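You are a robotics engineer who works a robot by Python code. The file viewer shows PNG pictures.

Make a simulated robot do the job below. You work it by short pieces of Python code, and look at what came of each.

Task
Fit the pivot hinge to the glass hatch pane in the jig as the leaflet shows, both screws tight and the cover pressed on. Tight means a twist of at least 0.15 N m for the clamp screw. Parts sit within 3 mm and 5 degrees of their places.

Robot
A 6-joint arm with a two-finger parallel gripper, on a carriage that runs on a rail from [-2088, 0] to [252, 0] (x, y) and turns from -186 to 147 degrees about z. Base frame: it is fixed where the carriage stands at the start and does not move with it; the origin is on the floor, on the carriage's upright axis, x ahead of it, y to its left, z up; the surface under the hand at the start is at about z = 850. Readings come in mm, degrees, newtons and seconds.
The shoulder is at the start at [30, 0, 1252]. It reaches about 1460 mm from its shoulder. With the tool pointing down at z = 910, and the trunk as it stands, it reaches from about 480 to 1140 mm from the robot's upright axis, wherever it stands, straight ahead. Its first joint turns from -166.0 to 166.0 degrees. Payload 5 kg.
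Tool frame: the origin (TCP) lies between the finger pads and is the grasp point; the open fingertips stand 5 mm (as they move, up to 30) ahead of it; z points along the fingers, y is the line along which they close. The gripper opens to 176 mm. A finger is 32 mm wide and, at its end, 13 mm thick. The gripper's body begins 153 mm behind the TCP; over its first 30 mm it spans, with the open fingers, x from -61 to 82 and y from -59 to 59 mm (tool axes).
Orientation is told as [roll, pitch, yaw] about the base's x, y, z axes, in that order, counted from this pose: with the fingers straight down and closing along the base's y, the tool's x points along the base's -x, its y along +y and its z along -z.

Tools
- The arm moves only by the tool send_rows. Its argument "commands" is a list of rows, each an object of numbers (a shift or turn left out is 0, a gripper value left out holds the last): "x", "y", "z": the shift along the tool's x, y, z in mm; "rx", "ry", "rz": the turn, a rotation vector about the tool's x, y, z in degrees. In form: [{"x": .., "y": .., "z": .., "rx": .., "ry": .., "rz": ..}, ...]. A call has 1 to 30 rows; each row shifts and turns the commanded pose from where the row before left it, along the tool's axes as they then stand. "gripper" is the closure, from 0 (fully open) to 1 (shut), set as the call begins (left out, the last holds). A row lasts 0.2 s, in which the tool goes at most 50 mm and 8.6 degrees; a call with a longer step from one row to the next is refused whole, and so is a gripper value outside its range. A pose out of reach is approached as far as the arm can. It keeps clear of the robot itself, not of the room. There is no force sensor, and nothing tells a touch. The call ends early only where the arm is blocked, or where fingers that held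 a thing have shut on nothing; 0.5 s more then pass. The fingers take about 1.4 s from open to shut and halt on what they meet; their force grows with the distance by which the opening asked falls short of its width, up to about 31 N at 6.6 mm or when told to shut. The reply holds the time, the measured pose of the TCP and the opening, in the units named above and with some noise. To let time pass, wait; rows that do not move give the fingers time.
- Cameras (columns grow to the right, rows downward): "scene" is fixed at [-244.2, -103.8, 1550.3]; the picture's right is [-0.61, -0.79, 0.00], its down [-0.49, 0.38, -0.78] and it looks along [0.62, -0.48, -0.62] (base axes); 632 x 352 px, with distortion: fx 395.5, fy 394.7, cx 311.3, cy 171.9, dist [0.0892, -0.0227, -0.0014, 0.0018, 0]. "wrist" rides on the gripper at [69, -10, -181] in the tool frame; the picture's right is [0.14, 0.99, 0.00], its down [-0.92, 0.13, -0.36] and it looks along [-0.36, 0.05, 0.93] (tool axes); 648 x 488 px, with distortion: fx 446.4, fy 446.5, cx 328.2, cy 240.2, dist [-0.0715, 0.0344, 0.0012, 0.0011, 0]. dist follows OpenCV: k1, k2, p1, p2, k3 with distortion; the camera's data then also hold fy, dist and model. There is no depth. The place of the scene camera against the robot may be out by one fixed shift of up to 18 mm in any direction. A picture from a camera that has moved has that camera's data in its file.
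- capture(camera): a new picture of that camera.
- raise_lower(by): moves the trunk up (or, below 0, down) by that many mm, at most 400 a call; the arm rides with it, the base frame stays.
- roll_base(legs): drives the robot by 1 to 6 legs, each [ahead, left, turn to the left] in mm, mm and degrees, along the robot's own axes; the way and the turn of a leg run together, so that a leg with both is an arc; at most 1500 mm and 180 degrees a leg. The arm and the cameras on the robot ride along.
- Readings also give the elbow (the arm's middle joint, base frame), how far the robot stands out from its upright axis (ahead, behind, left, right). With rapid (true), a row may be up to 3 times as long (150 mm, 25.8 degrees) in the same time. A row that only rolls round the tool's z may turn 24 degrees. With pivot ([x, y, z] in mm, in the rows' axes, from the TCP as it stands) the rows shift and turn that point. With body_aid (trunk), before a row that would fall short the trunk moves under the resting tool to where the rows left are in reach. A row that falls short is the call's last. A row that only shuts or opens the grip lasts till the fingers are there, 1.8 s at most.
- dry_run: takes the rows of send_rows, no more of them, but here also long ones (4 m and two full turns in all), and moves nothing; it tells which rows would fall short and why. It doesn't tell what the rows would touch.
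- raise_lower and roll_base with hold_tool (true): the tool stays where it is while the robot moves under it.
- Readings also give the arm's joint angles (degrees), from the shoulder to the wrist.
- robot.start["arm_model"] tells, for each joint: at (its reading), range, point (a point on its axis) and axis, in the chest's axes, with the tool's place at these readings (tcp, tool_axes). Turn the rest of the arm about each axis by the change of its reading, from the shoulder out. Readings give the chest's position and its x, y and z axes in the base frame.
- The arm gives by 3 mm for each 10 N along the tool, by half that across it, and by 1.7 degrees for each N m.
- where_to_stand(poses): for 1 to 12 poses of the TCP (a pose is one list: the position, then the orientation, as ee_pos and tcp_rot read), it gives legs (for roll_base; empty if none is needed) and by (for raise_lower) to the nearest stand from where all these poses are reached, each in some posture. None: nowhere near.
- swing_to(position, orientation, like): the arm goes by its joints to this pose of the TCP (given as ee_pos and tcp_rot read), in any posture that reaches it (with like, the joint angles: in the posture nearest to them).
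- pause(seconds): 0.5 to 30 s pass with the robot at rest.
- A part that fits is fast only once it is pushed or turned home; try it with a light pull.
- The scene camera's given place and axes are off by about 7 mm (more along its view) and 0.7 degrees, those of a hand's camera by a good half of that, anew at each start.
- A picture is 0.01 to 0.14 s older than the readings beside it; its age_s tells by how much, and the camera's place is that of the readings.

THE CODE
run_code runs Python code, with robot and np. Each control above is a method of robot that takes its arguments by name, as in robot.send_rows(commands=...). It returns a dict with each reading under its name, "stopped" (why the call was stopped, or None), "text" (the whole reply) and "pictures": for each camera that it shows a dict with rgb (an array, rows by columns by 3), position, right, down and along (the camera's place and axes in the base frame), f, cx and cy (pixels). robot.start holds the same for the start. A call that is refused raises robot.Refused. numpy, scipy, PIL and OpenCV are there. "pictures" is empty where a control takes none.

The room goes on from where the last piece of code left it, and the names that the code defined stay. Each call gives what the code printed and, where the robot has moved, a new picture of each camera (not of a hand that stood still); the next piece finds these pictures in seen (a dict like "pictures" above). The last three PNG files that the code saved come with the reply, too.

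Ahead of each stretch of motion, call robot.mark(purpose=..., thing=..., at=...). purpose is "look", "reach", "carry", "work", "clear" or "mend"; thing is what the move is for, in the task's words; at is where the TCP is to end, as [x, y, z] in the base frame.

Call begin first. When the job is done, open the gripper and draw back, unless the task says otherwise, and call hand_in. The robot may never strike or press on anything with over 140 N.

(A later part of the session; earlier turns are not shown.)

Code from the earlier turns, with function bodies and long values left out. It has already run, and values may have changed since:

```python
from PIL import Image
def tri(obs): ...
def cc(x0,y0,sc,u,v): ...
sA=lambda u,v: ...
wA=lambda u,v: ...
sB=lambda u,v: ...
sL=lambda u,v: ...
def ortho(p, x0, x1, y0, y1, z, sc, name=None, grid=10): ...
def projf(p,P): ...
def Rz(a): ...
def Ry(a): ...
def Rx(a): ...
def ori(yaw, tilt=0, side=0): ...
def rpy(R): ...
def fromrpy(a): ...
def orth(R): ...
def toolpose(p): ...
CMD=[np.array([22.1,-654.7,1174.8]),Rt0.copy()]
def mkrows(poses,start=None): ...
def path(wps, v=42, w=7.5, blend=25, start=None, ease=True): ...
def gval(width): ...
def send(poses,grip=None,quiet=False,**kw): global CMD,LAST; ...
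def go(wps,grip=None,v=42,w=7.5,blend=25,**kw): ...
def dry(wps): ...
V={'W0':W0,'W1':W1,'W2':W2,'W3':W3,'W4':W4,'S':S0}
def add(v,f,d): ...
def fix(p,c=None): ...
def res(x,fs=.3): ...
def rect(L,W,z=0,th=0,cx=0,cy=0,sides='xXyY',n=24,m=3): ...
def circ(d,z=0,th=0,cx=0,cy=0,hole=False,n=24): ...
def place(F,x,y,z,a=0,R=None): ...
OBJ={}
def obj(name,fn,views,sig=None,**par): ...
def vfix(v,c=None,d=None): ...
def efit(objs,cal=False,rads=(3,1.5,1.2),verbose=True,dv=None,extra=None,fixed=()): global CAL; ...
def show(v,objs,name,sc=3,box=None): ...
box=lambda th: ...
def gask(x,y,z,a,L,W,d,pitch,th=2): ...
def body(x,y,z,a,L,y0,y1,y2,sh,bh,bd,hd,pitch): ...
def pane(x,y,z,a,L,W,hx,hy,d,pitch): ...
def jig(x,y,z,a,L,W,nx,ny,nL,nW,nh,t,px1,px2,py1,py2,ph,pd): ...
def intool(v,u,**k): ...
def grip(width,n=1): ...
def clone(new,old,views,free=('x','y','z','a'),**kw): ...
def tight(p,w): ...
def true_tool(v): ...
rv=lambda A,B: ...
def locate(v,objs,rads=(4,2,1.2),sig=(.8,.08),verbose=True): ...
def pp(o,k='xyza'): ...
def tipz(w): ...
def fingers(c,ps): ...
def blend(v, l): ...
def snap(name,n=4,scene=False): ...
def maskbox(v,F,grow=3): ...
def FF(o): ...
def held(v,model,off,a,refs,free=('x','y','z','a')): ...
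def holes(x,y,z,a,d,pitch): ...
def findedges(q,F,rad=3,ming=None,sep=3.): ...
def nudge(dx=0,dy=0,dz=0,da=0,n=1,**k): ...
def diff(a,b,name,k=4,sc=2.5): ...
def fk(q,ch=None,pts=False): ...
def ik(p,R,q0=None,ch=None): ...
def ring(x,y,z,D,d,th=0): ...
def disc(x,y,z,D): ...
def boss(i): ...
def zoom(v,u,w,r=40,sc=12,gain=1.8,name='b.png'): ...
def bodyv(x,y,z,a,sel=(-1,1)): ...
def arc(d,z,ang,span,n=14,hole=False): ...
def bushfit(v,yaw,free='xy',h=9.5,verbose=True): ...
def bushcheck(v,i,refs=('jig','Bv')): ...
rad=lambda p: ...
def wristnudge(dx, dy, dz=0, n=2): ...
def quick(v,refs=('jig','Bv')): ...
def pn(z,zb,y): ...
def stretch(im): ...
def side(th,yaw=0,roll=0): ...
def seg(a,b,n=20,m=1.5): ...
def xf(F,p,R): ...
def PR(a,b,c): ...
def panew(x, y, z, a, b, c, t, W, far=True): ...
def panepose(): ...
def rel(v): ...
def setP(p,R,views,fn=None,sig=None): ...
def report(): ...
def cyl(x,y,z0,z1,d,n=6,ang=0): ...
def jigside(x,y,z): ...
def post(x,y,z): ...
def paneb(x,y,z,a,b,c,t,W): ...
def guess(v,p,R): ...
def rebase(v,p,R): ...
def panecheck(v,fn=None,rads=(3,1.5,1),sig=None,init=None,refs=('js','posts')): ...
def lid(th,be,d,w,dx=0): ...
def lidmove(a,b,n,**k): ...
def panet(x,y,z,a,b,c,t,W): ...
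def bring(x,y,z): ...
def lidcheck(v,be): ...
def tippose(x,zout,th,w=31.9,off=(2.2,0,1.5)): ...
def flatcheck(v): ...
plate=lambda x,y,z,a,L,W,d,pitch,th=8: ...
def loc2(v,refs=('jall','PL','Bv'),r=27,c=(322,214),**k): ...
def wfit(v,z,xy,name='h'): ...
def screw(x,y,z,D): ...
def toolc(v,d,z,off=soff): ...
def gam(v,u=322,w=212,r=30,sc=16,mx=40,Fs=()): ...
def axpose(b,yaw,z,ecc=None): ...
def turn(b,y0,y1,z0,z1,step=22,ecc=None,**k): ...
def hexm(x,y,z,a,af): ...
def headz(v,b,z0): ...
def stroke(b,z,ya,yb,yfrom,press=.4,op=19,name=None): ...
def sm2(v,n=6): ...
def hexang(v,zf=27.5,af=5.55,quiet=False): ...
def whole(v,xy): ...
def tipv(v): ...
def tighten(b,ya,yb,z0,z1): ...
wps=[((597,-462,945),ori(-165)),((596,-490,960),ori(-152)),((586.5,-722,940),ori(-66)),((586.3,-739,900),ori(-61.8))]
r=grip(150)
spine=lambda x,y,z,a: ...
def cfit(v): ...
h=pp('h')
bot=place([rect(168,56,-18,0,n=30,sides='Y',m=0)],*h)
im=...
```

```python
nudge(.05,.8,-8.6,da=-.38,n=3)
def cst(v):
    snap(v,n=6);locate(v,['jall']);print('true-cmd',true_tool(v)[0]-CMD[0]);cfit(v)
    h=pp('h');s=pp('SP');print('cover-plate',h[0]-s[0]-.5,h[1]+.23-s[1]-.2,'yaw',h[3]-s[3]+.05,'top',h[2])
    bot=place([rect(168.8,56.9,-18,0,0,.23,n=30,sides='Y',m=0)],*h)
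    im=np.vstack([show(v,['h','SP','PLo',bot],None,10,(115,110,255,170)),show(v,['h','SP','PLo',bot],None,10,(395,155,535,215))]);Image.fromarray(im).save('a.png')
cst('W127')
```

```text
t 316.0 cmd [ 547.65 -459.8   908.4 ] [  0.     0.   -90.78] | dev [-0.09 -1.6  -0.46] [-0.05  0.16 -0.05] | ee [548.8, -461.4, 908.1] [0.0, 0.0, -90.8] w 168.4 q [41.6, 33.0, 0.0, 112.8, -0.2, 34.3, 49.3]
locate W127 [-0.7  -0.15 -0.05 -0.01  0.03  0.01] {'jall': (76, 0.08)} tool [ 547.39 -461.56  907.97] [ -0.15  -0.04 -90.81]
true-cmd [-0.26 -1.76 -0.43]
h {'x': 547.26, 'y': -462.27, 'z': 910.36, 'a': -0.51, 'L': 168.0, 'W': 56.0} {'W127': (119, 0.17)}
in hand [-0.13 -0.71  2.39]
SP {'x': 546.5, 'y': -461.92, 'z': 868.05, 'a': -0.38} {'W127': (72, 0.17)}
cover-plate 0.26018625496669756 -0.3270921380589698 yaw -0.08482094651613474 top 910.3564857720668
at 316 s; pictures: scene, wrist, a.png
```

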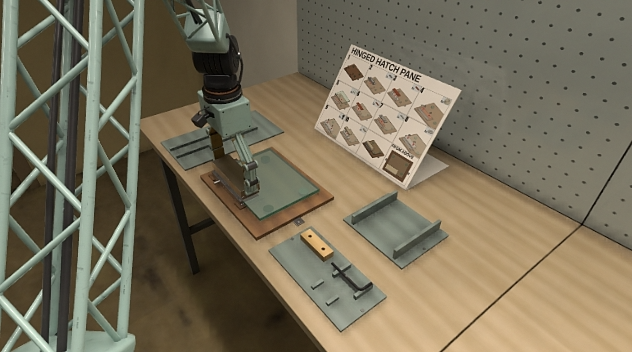

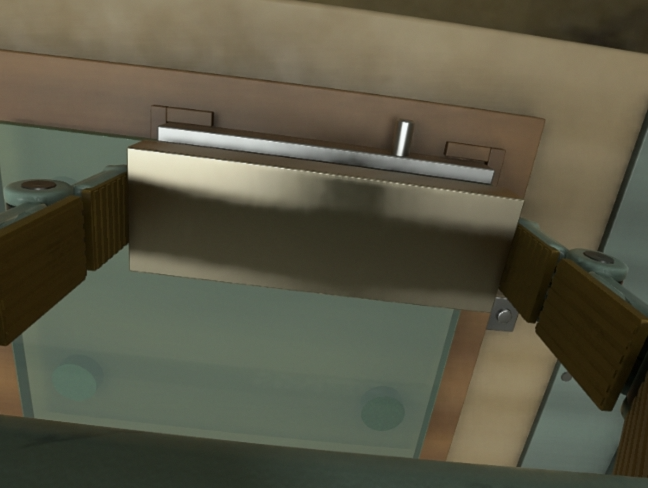

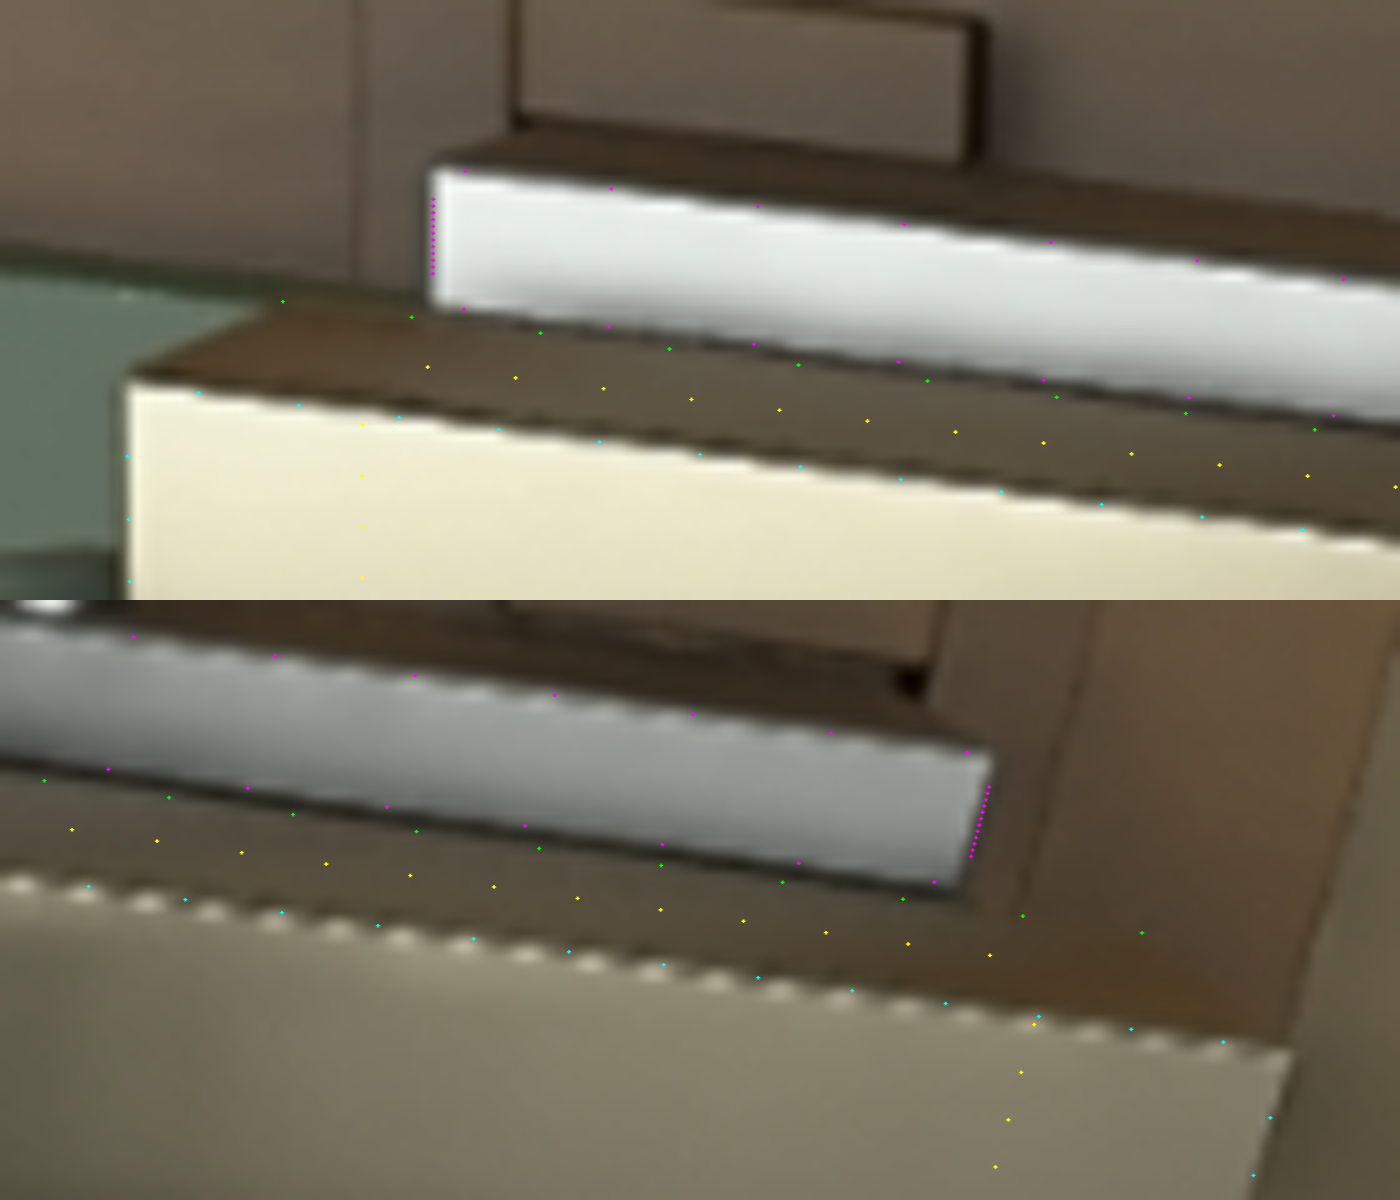

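```python
p,R=CMD;R2=Rz(.05)@R
send([(p+[-.2,.3,-d],R2) for d in (.4,1.4,2.8,4.4)])
cst('W128');diff('W127','W128','b.png')
```

```text
t 317.1 cmd [ 547.45 -459.5   904.  ] [  0.     0.   -90.73] | dev [-0.45 -2.6  -1.34] [0.01 0.2  0.02] | ee [547.7, -461.1, 905.2] [-0.1, 0.0, -90.7] w 168.4 q [41.6, 33.3, 0.0, 112.8, -0.3, 34.0, 49.3]
locate W128 [-0.08 -0.15 -0.35 -0.   -0.   -0.04] {'jall': (75, 0.08)} tool [ 547.23 -461.76  903.58] [ -0.17   0.01 -90.75]
true-cmd [-0.22 -2.26 -0.42]
h {'x': 547.07, 'y': -462.47, 'z': 905.96, 'a': -0.44, 'L': 168.0, 'W': 56.0} {'W128': (119, 0.19)}
in hand [-0.15 -0.71  2.38]
SP {'x': 546.34, 'y': -462.01, 'z': 868.05, 'a': -0.32} {'W128': (55, 0.07)}
cover-plate 0.2348226960316424 -0.4293076166961896 yaw -0.06198617563059537 top 905.957753816076
at 317 s; pictures: scene, wrist, a.png, b.png
```

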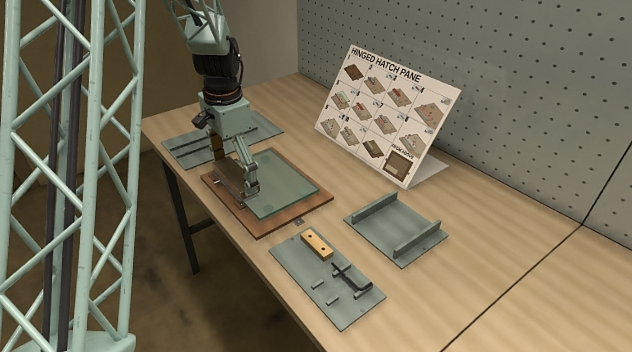

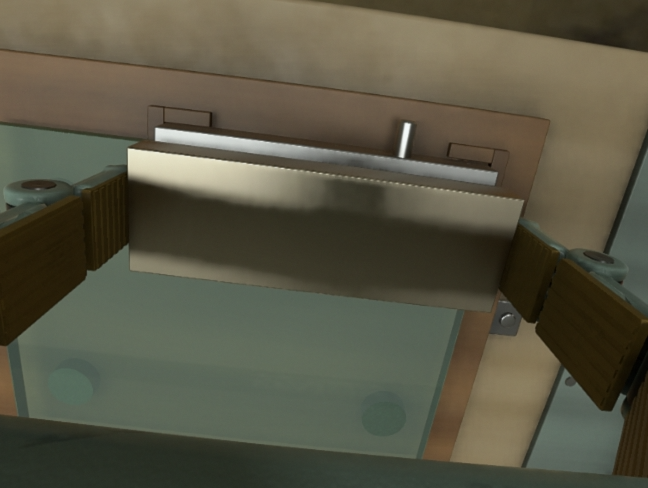

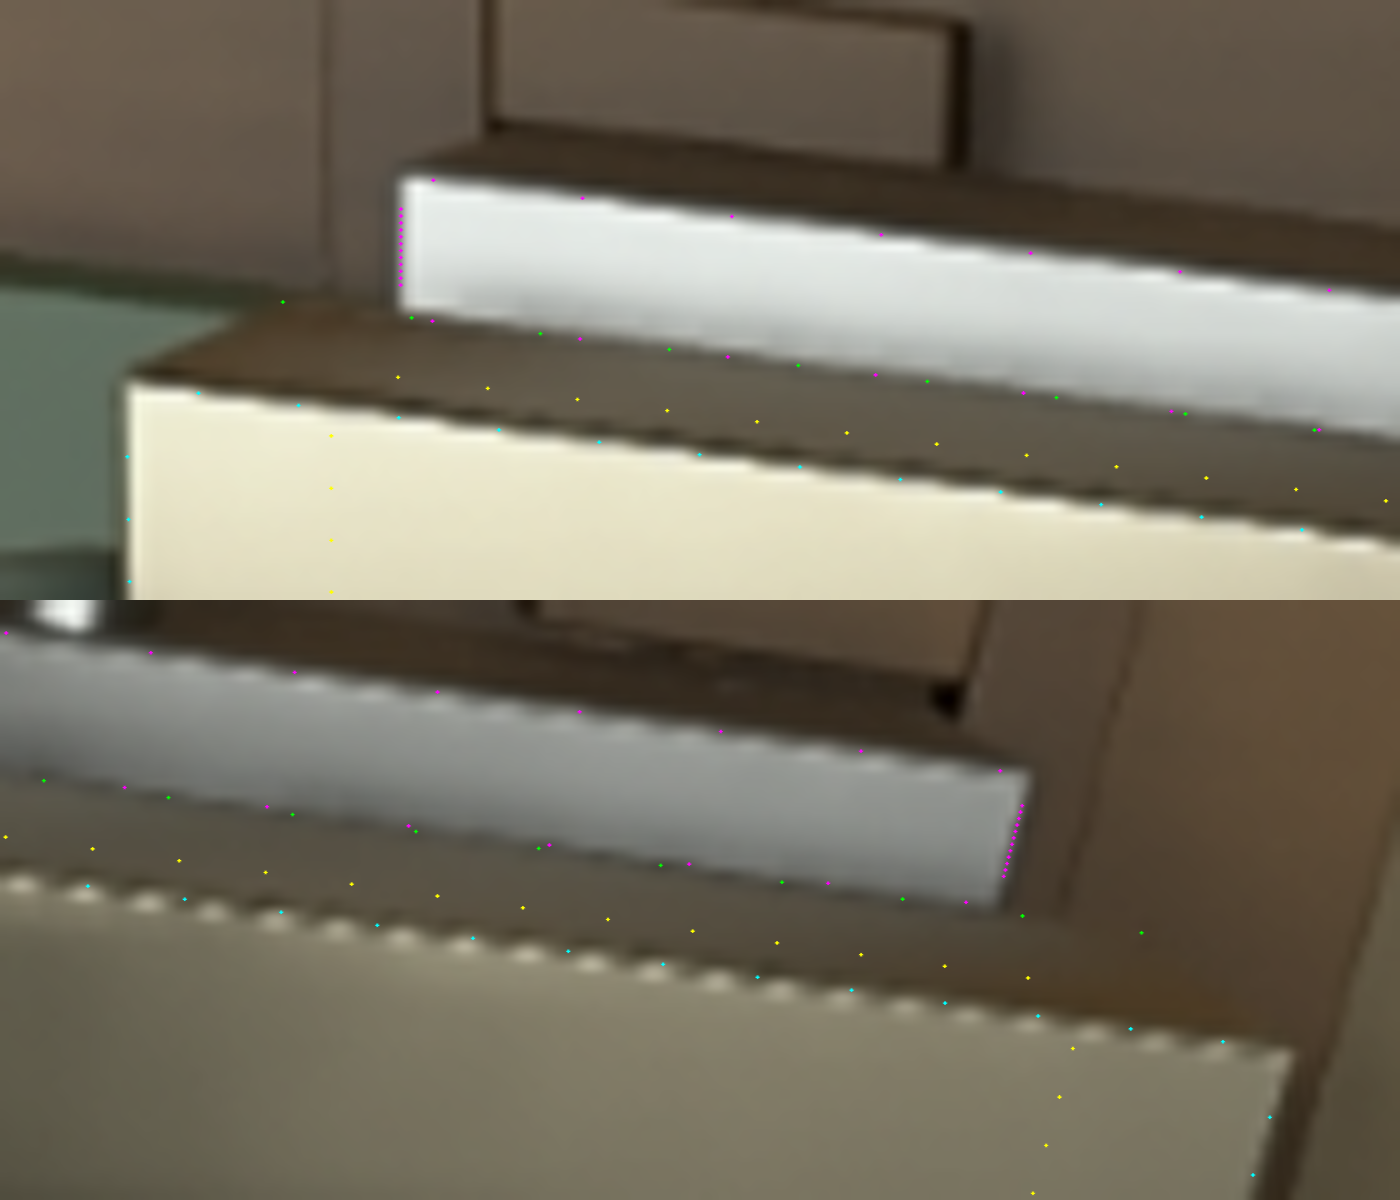

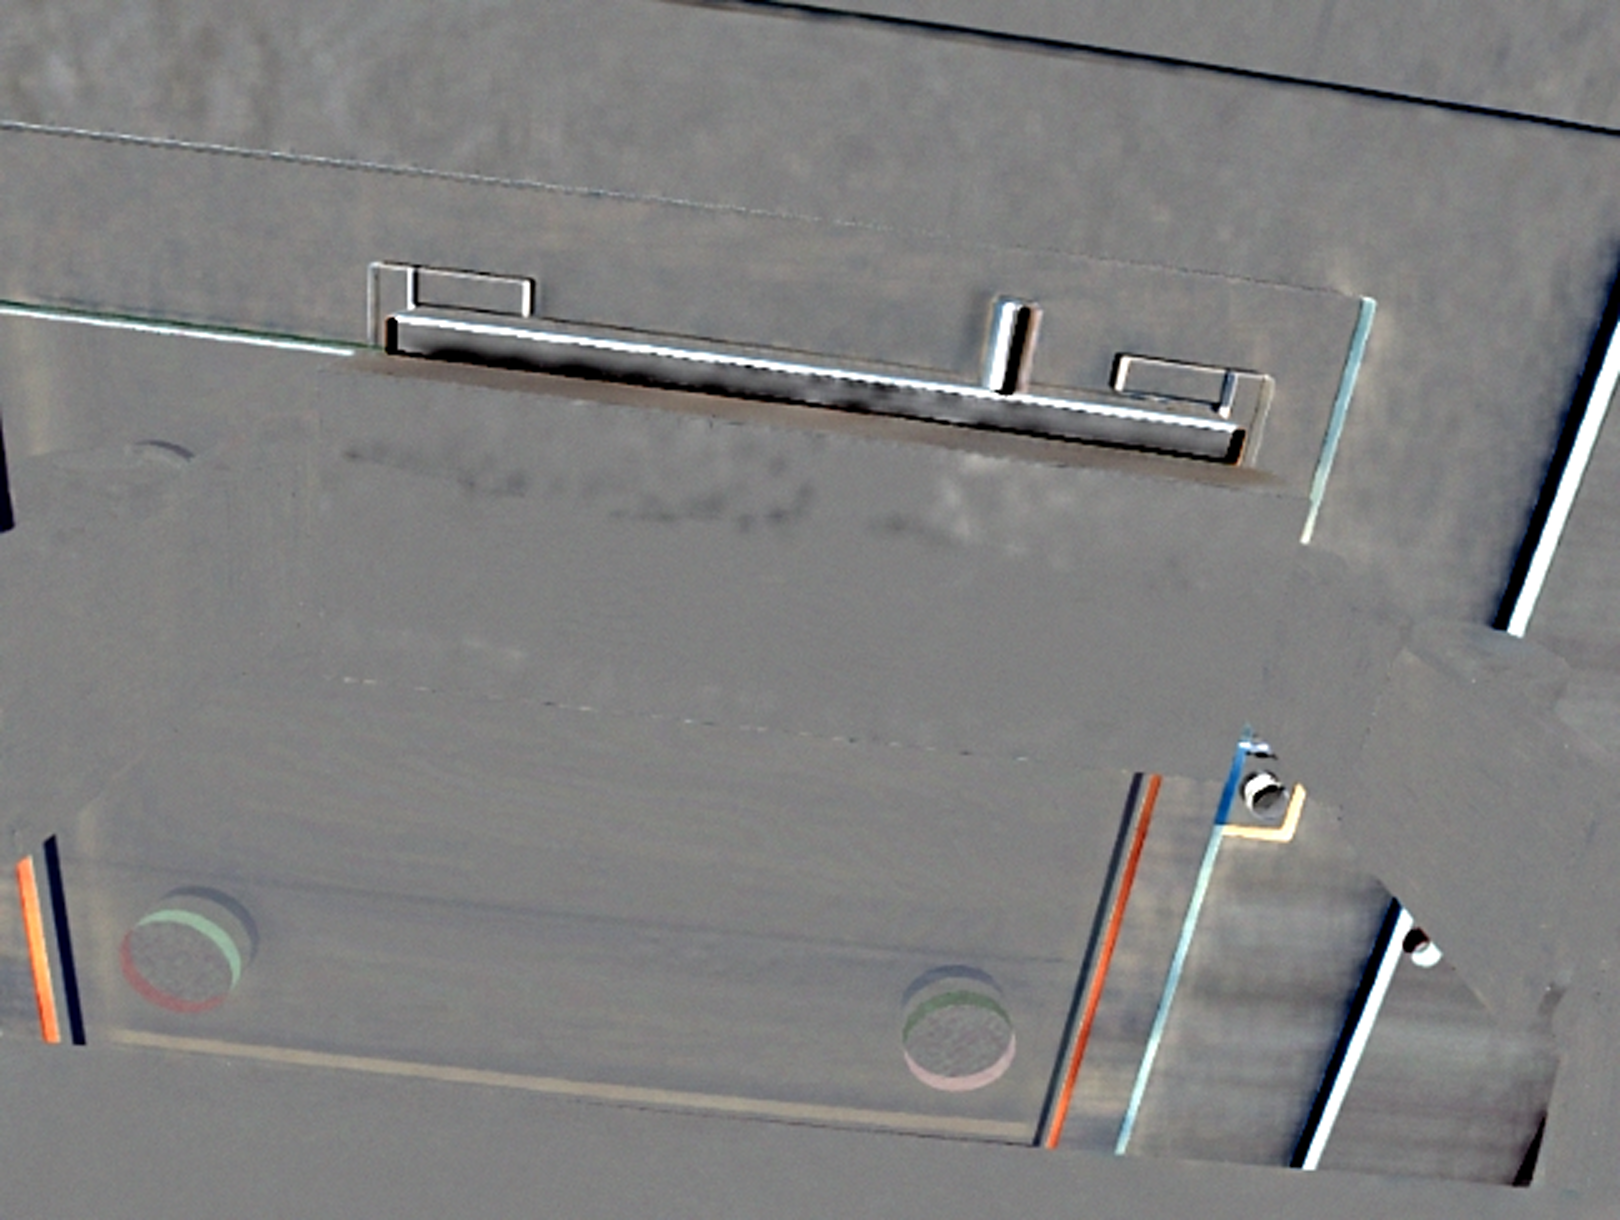

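```python
robot.mark(purpose='work',thing='cover',at=[547,-461.6,900.5])
p,R=CMD
send([(p+[-.15,.25,-d],R) for d in (1.5,3.5,5.5,7,8)])
cst('W129');diff('W128','W129','b.png')
```

```text
t 318.1 cmd [ 547.3  -459.25  896.  ] [  0.     0.   -90.73] | dev [ 0.56 -2.04  2.66] [-0.12 -0.02  0.15] | ee [546.7, -460.0, 900.1] [0.0, 0.0, -90.5] w 168.4 q [41.7, 33.6, 0.0, 113.2, -0.1, 33.2, 48.9]
locate W129 [ 0.34 -0.12  0.36 -0.01 -0.01 -0.03] {'jall': (73, 0.11)} tool [ 547.61 -460.82  899.75] [  0.02  -0.1  -90.58]
true-cmd [ 0.31 -1.57  3.75]
h {'x': 547.6, 'y': -461.53, 'z': 902.24, 'a': -0.33, 'L': 168.0, 'W': 56.0} {'W129': (119, 0.16)}
in hand [-0.   -0.71  2.49]
SP {'x': 546.74, 'y': -461.19, 'z': 868.05, 'a': -0.33} {'W129': (38, 0.09)}
cover-plate 0.3659896828135061 -0.3128629927937368 yaw 0.05006965068975207 top 902.2415317367455
at 318 s; pictures: scene, wrist, a.png, b.png
```

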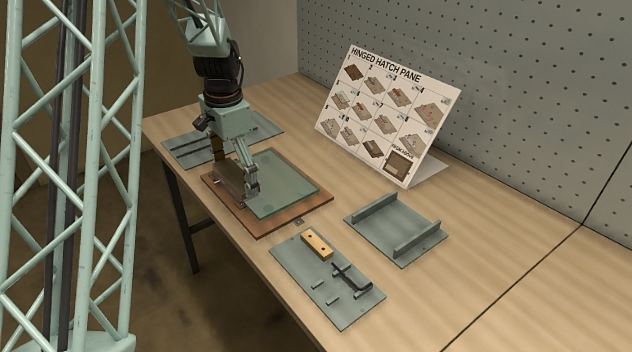

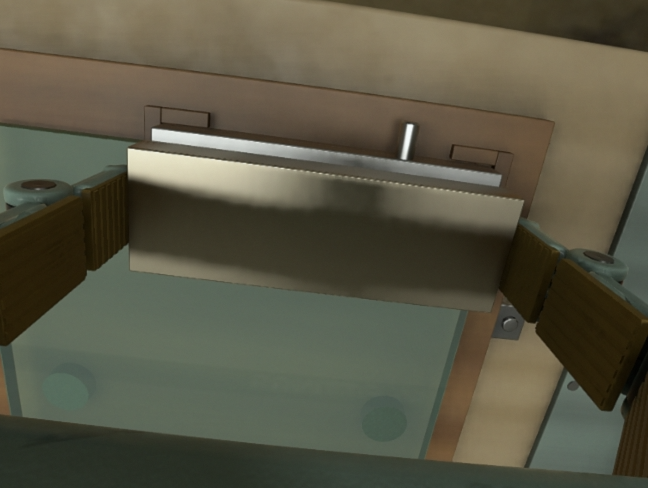

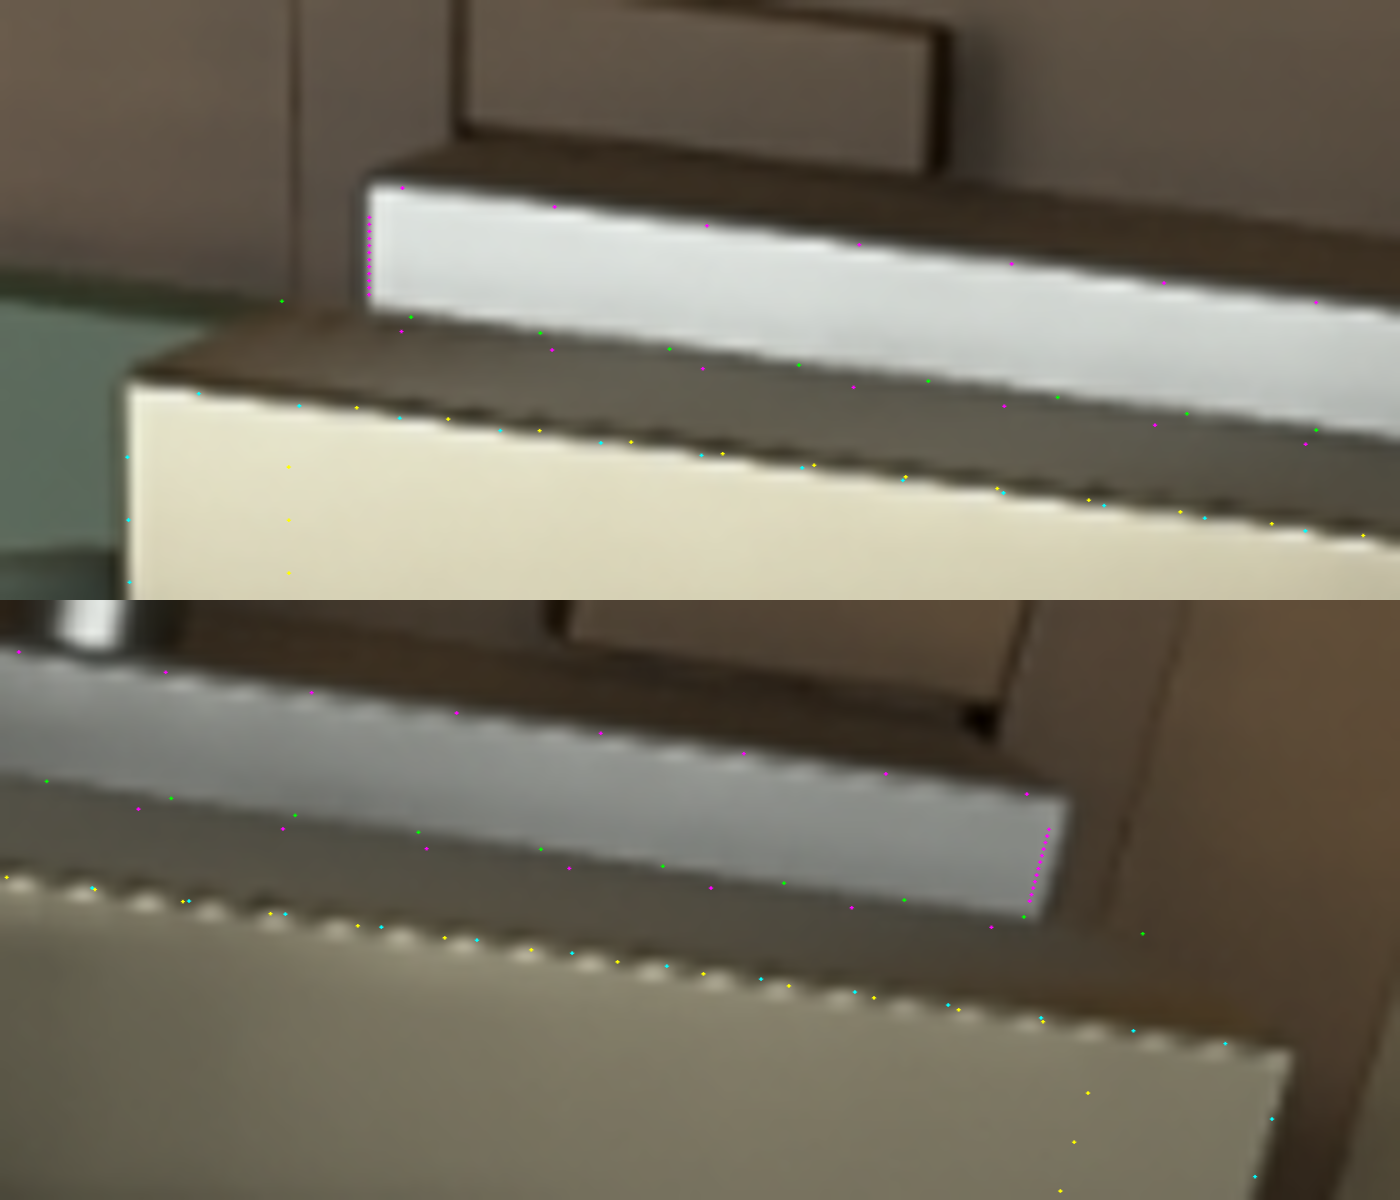

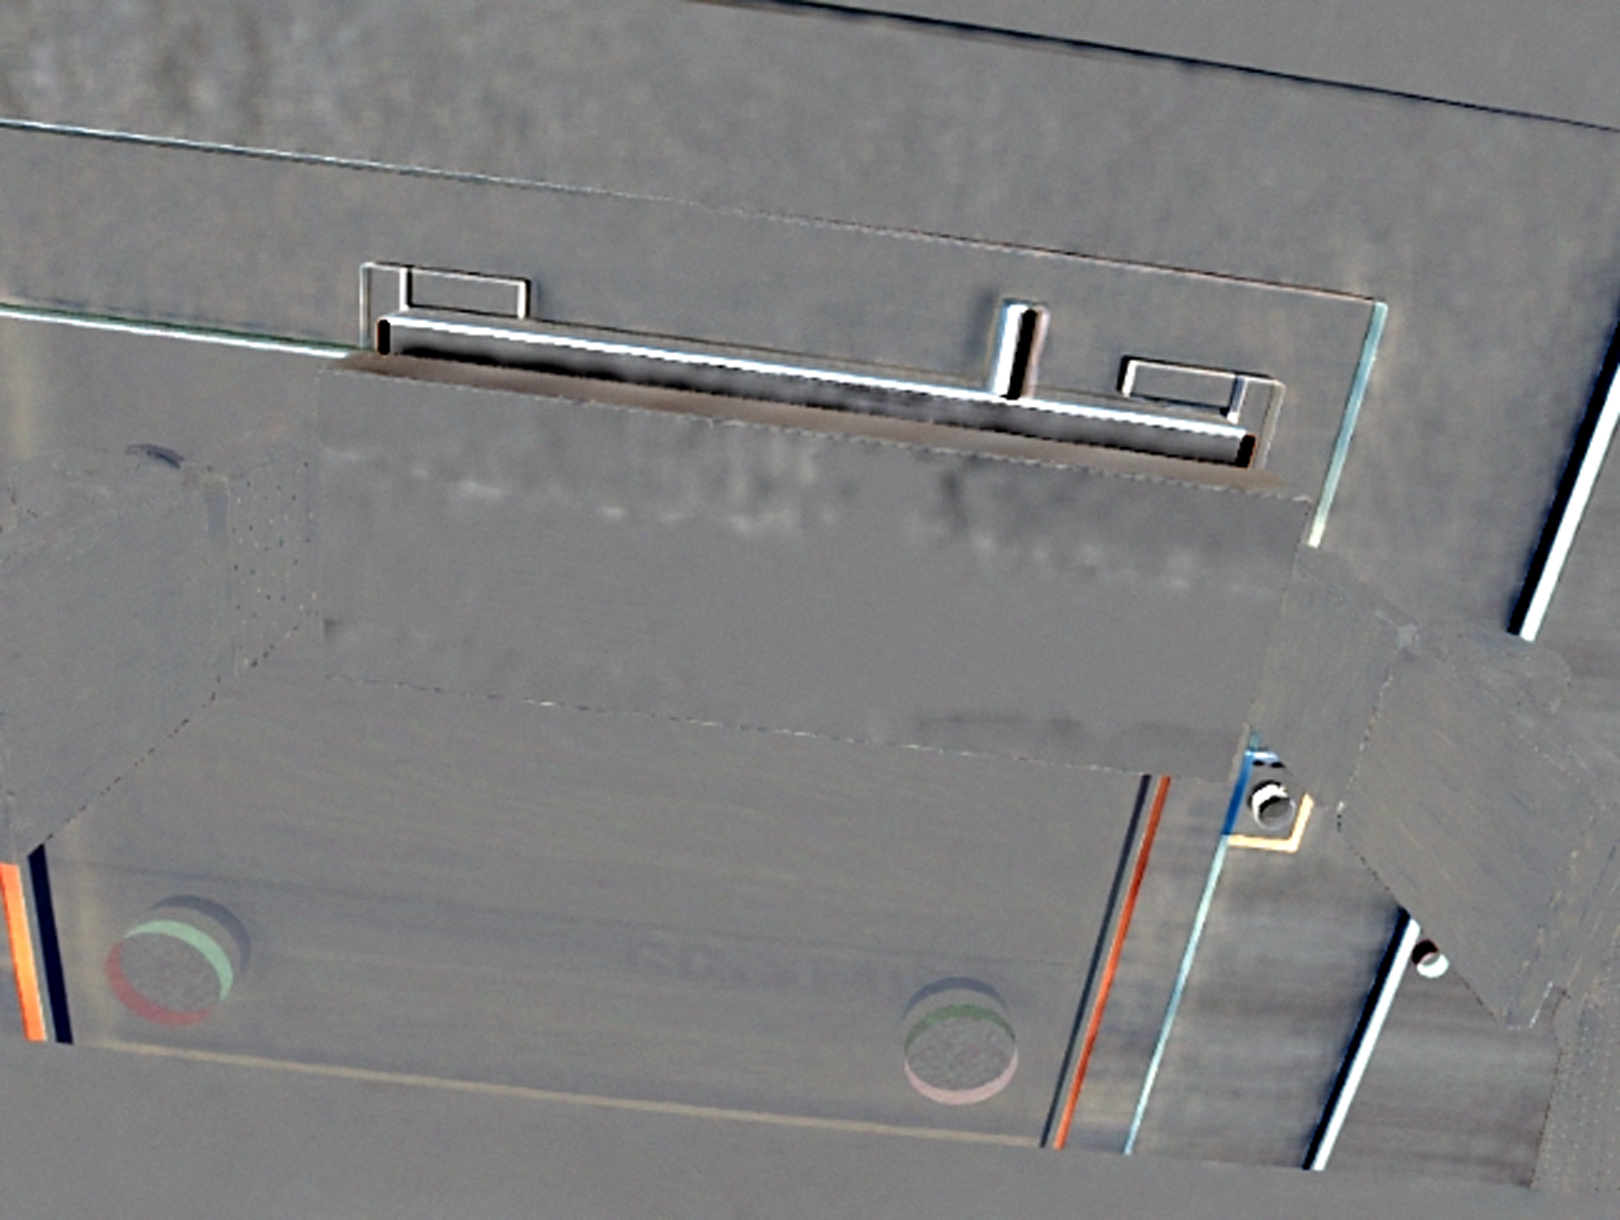

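```python
p,R=CMD
send([(p+[0,-.2,-d],R) for d in (2,4,5.6,6.6)])
cst('W130');diff('W129','W130','b.png')
```

```text
t 319.3 cmd [ 547.3  -459.45  889.4 ] [  0.     0.   -90.73] | dev [ 0.37 -1.76  7.52] [-0.19  0.05  0.1 ] | ee [547.1, -460.8, 898.0] [-0.1, 0.0, -90.6] w 168.4 q [41.6, 33.8, 0.0, 113.1, -0.3, 33.1, 49.2]
locate W130 [ 0.21  0.12  0.18 -0.   -0.   -0.  ] {'jall': (76, 0.1)} tool [ 547.6  -460.89  897.65] [ -0.06  -0.13 -90.62]
true-cmd [ 0.3  -1.44  8.25]
h {'x': 547.59, 'y': -461.47, 'z': 902.41, 'a': -0.33, 'L': 168.0, 'W': 56.0} {'W130': (119, 0.13)}
in hand [-0.01 -0.58  4.76]
SP {'x': 546.74, 'y': -461.18, 'z': 868.05, 'a': -0.34} {'W130': (48, 0.08)}
cover-plate 0.3487822810787975 -0.2639896501795647 yaw 0.06316489282183087 top 902.408480249853
at 319 s; pictures: scene, wrist, a.png, b.png
```

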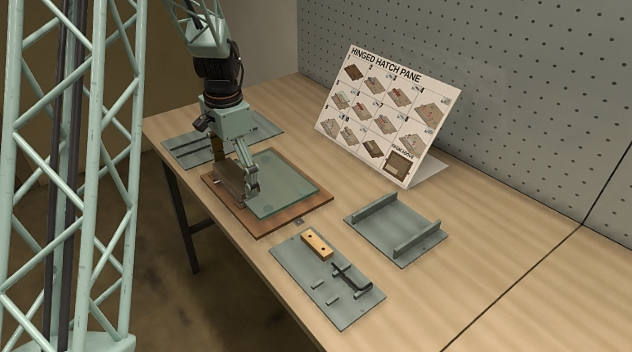

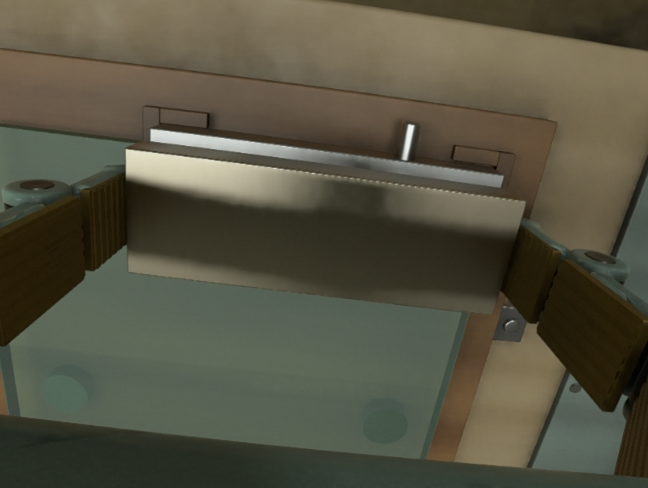

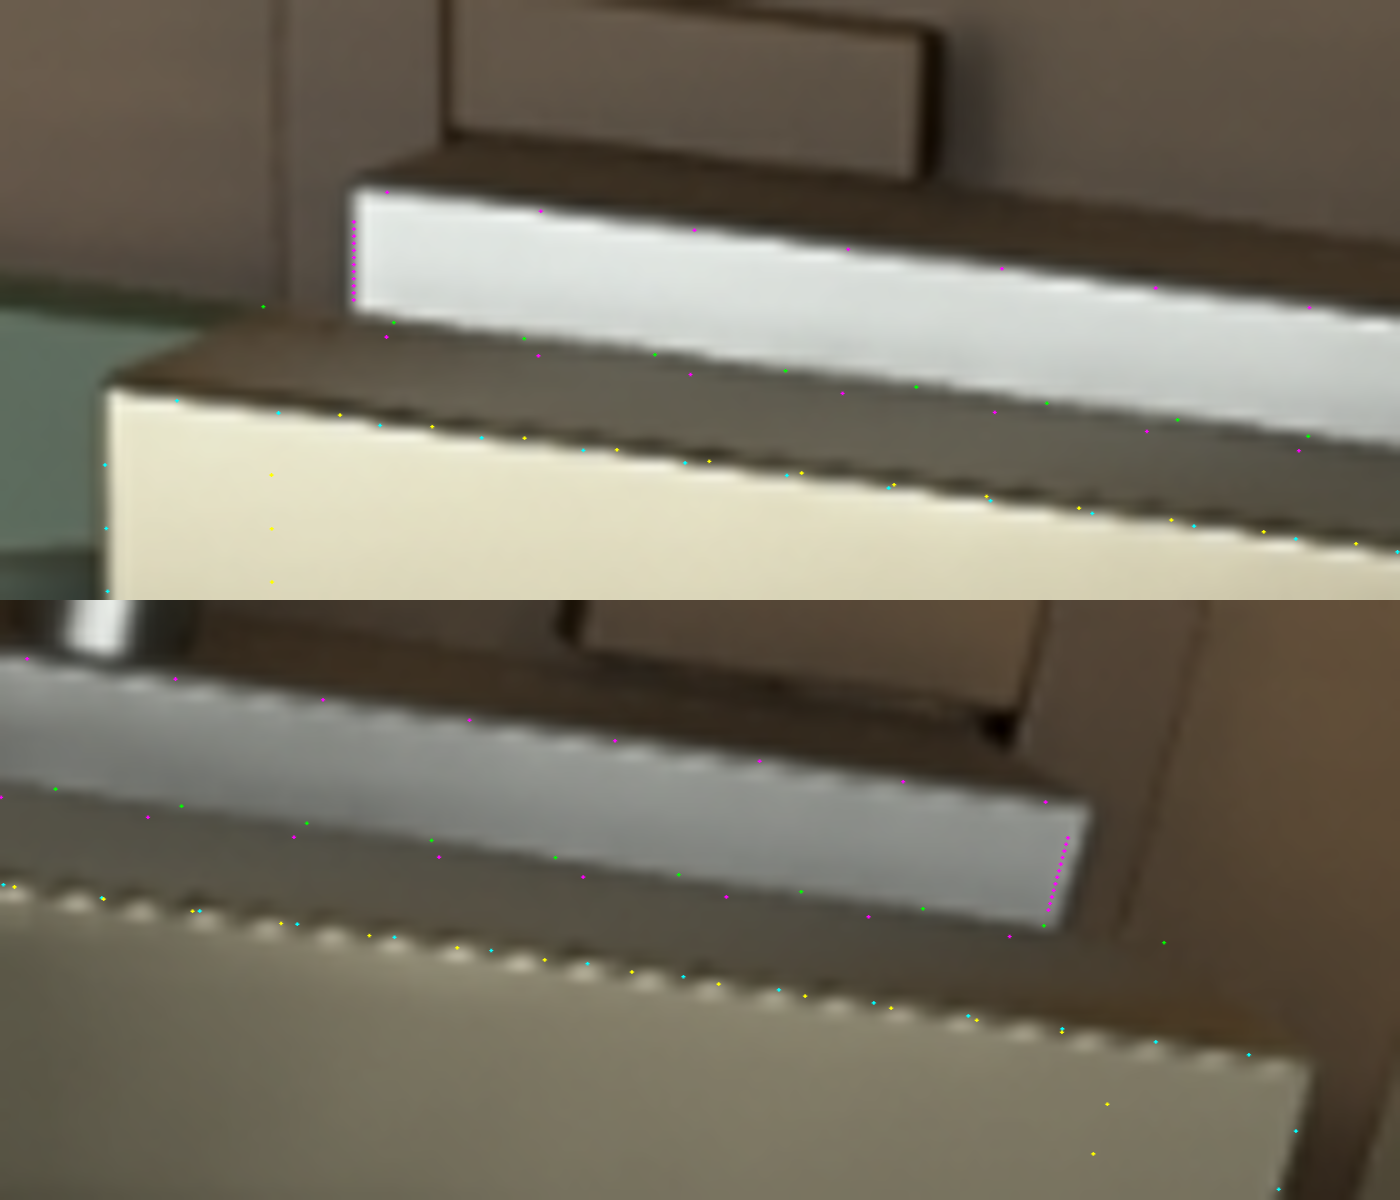

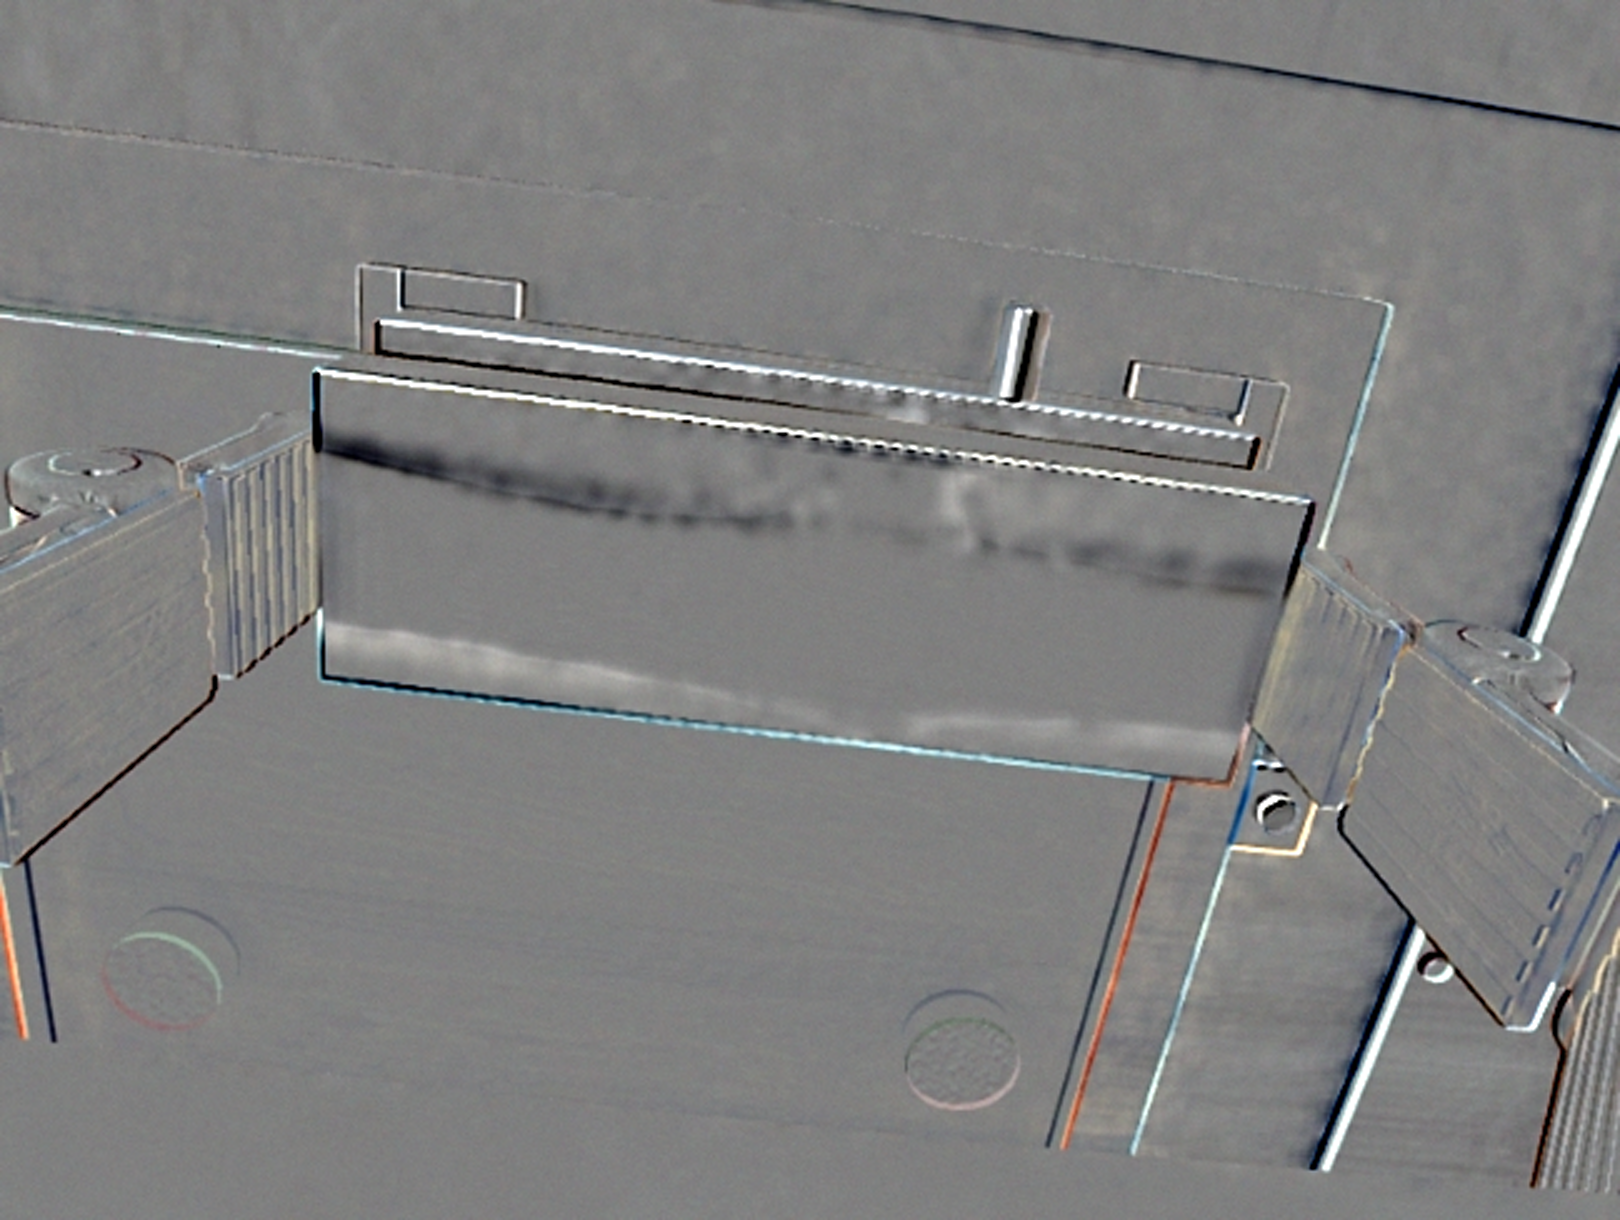

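```python
p,R=CMD
send([(p+[0,0,d],R) for d in (3.5,7.5,10,11.5)])
cst('W131');diff('W130','W131','b.png')
```

```text
t 320.2 cmd [ 547.3  -459.45  900.9 ] [  0.     0.   -90.73] | dev [-0.93 -2.14 -3.23] [-0.05  0.01 -0.01] | ee [547.0, -460.8, 898.5] [-0.1, 0.1, -90.6] w 168.4 q [41.7, 33.7, 0.0, 113.2, -0.1, 33.2, 48.9]
locate W131 [ 0.09 -0.71 -0.91 -0.   -0.02  0.09] {'jall': (77, 0.07)} tool [ 546.93 -461.9   897.18] [ -0.02  -0.01 -90.61]
true-cmd [-0.37 -2.45 -3.72]
h {'x': 546.99, 'y': -462.53, 'z': 901.53, 'a': -0.34, 'L': 168.0, 'W': 56.0} {'W131': (119, 0.14)}
in hand [ 0.06 -0.64  4.36]
SP {'x': 546.46, 'y': -462.02, 'z': 868.05, 'a': -0.33} {'W131': (48, 0.03)}
cover-plate 0.029559079881437356 -0.4832340496299253 yaw 0.03619417562101131 top 901.5339593950976
at 320 s; pictures: scene, wrist, a.png, b.png
```

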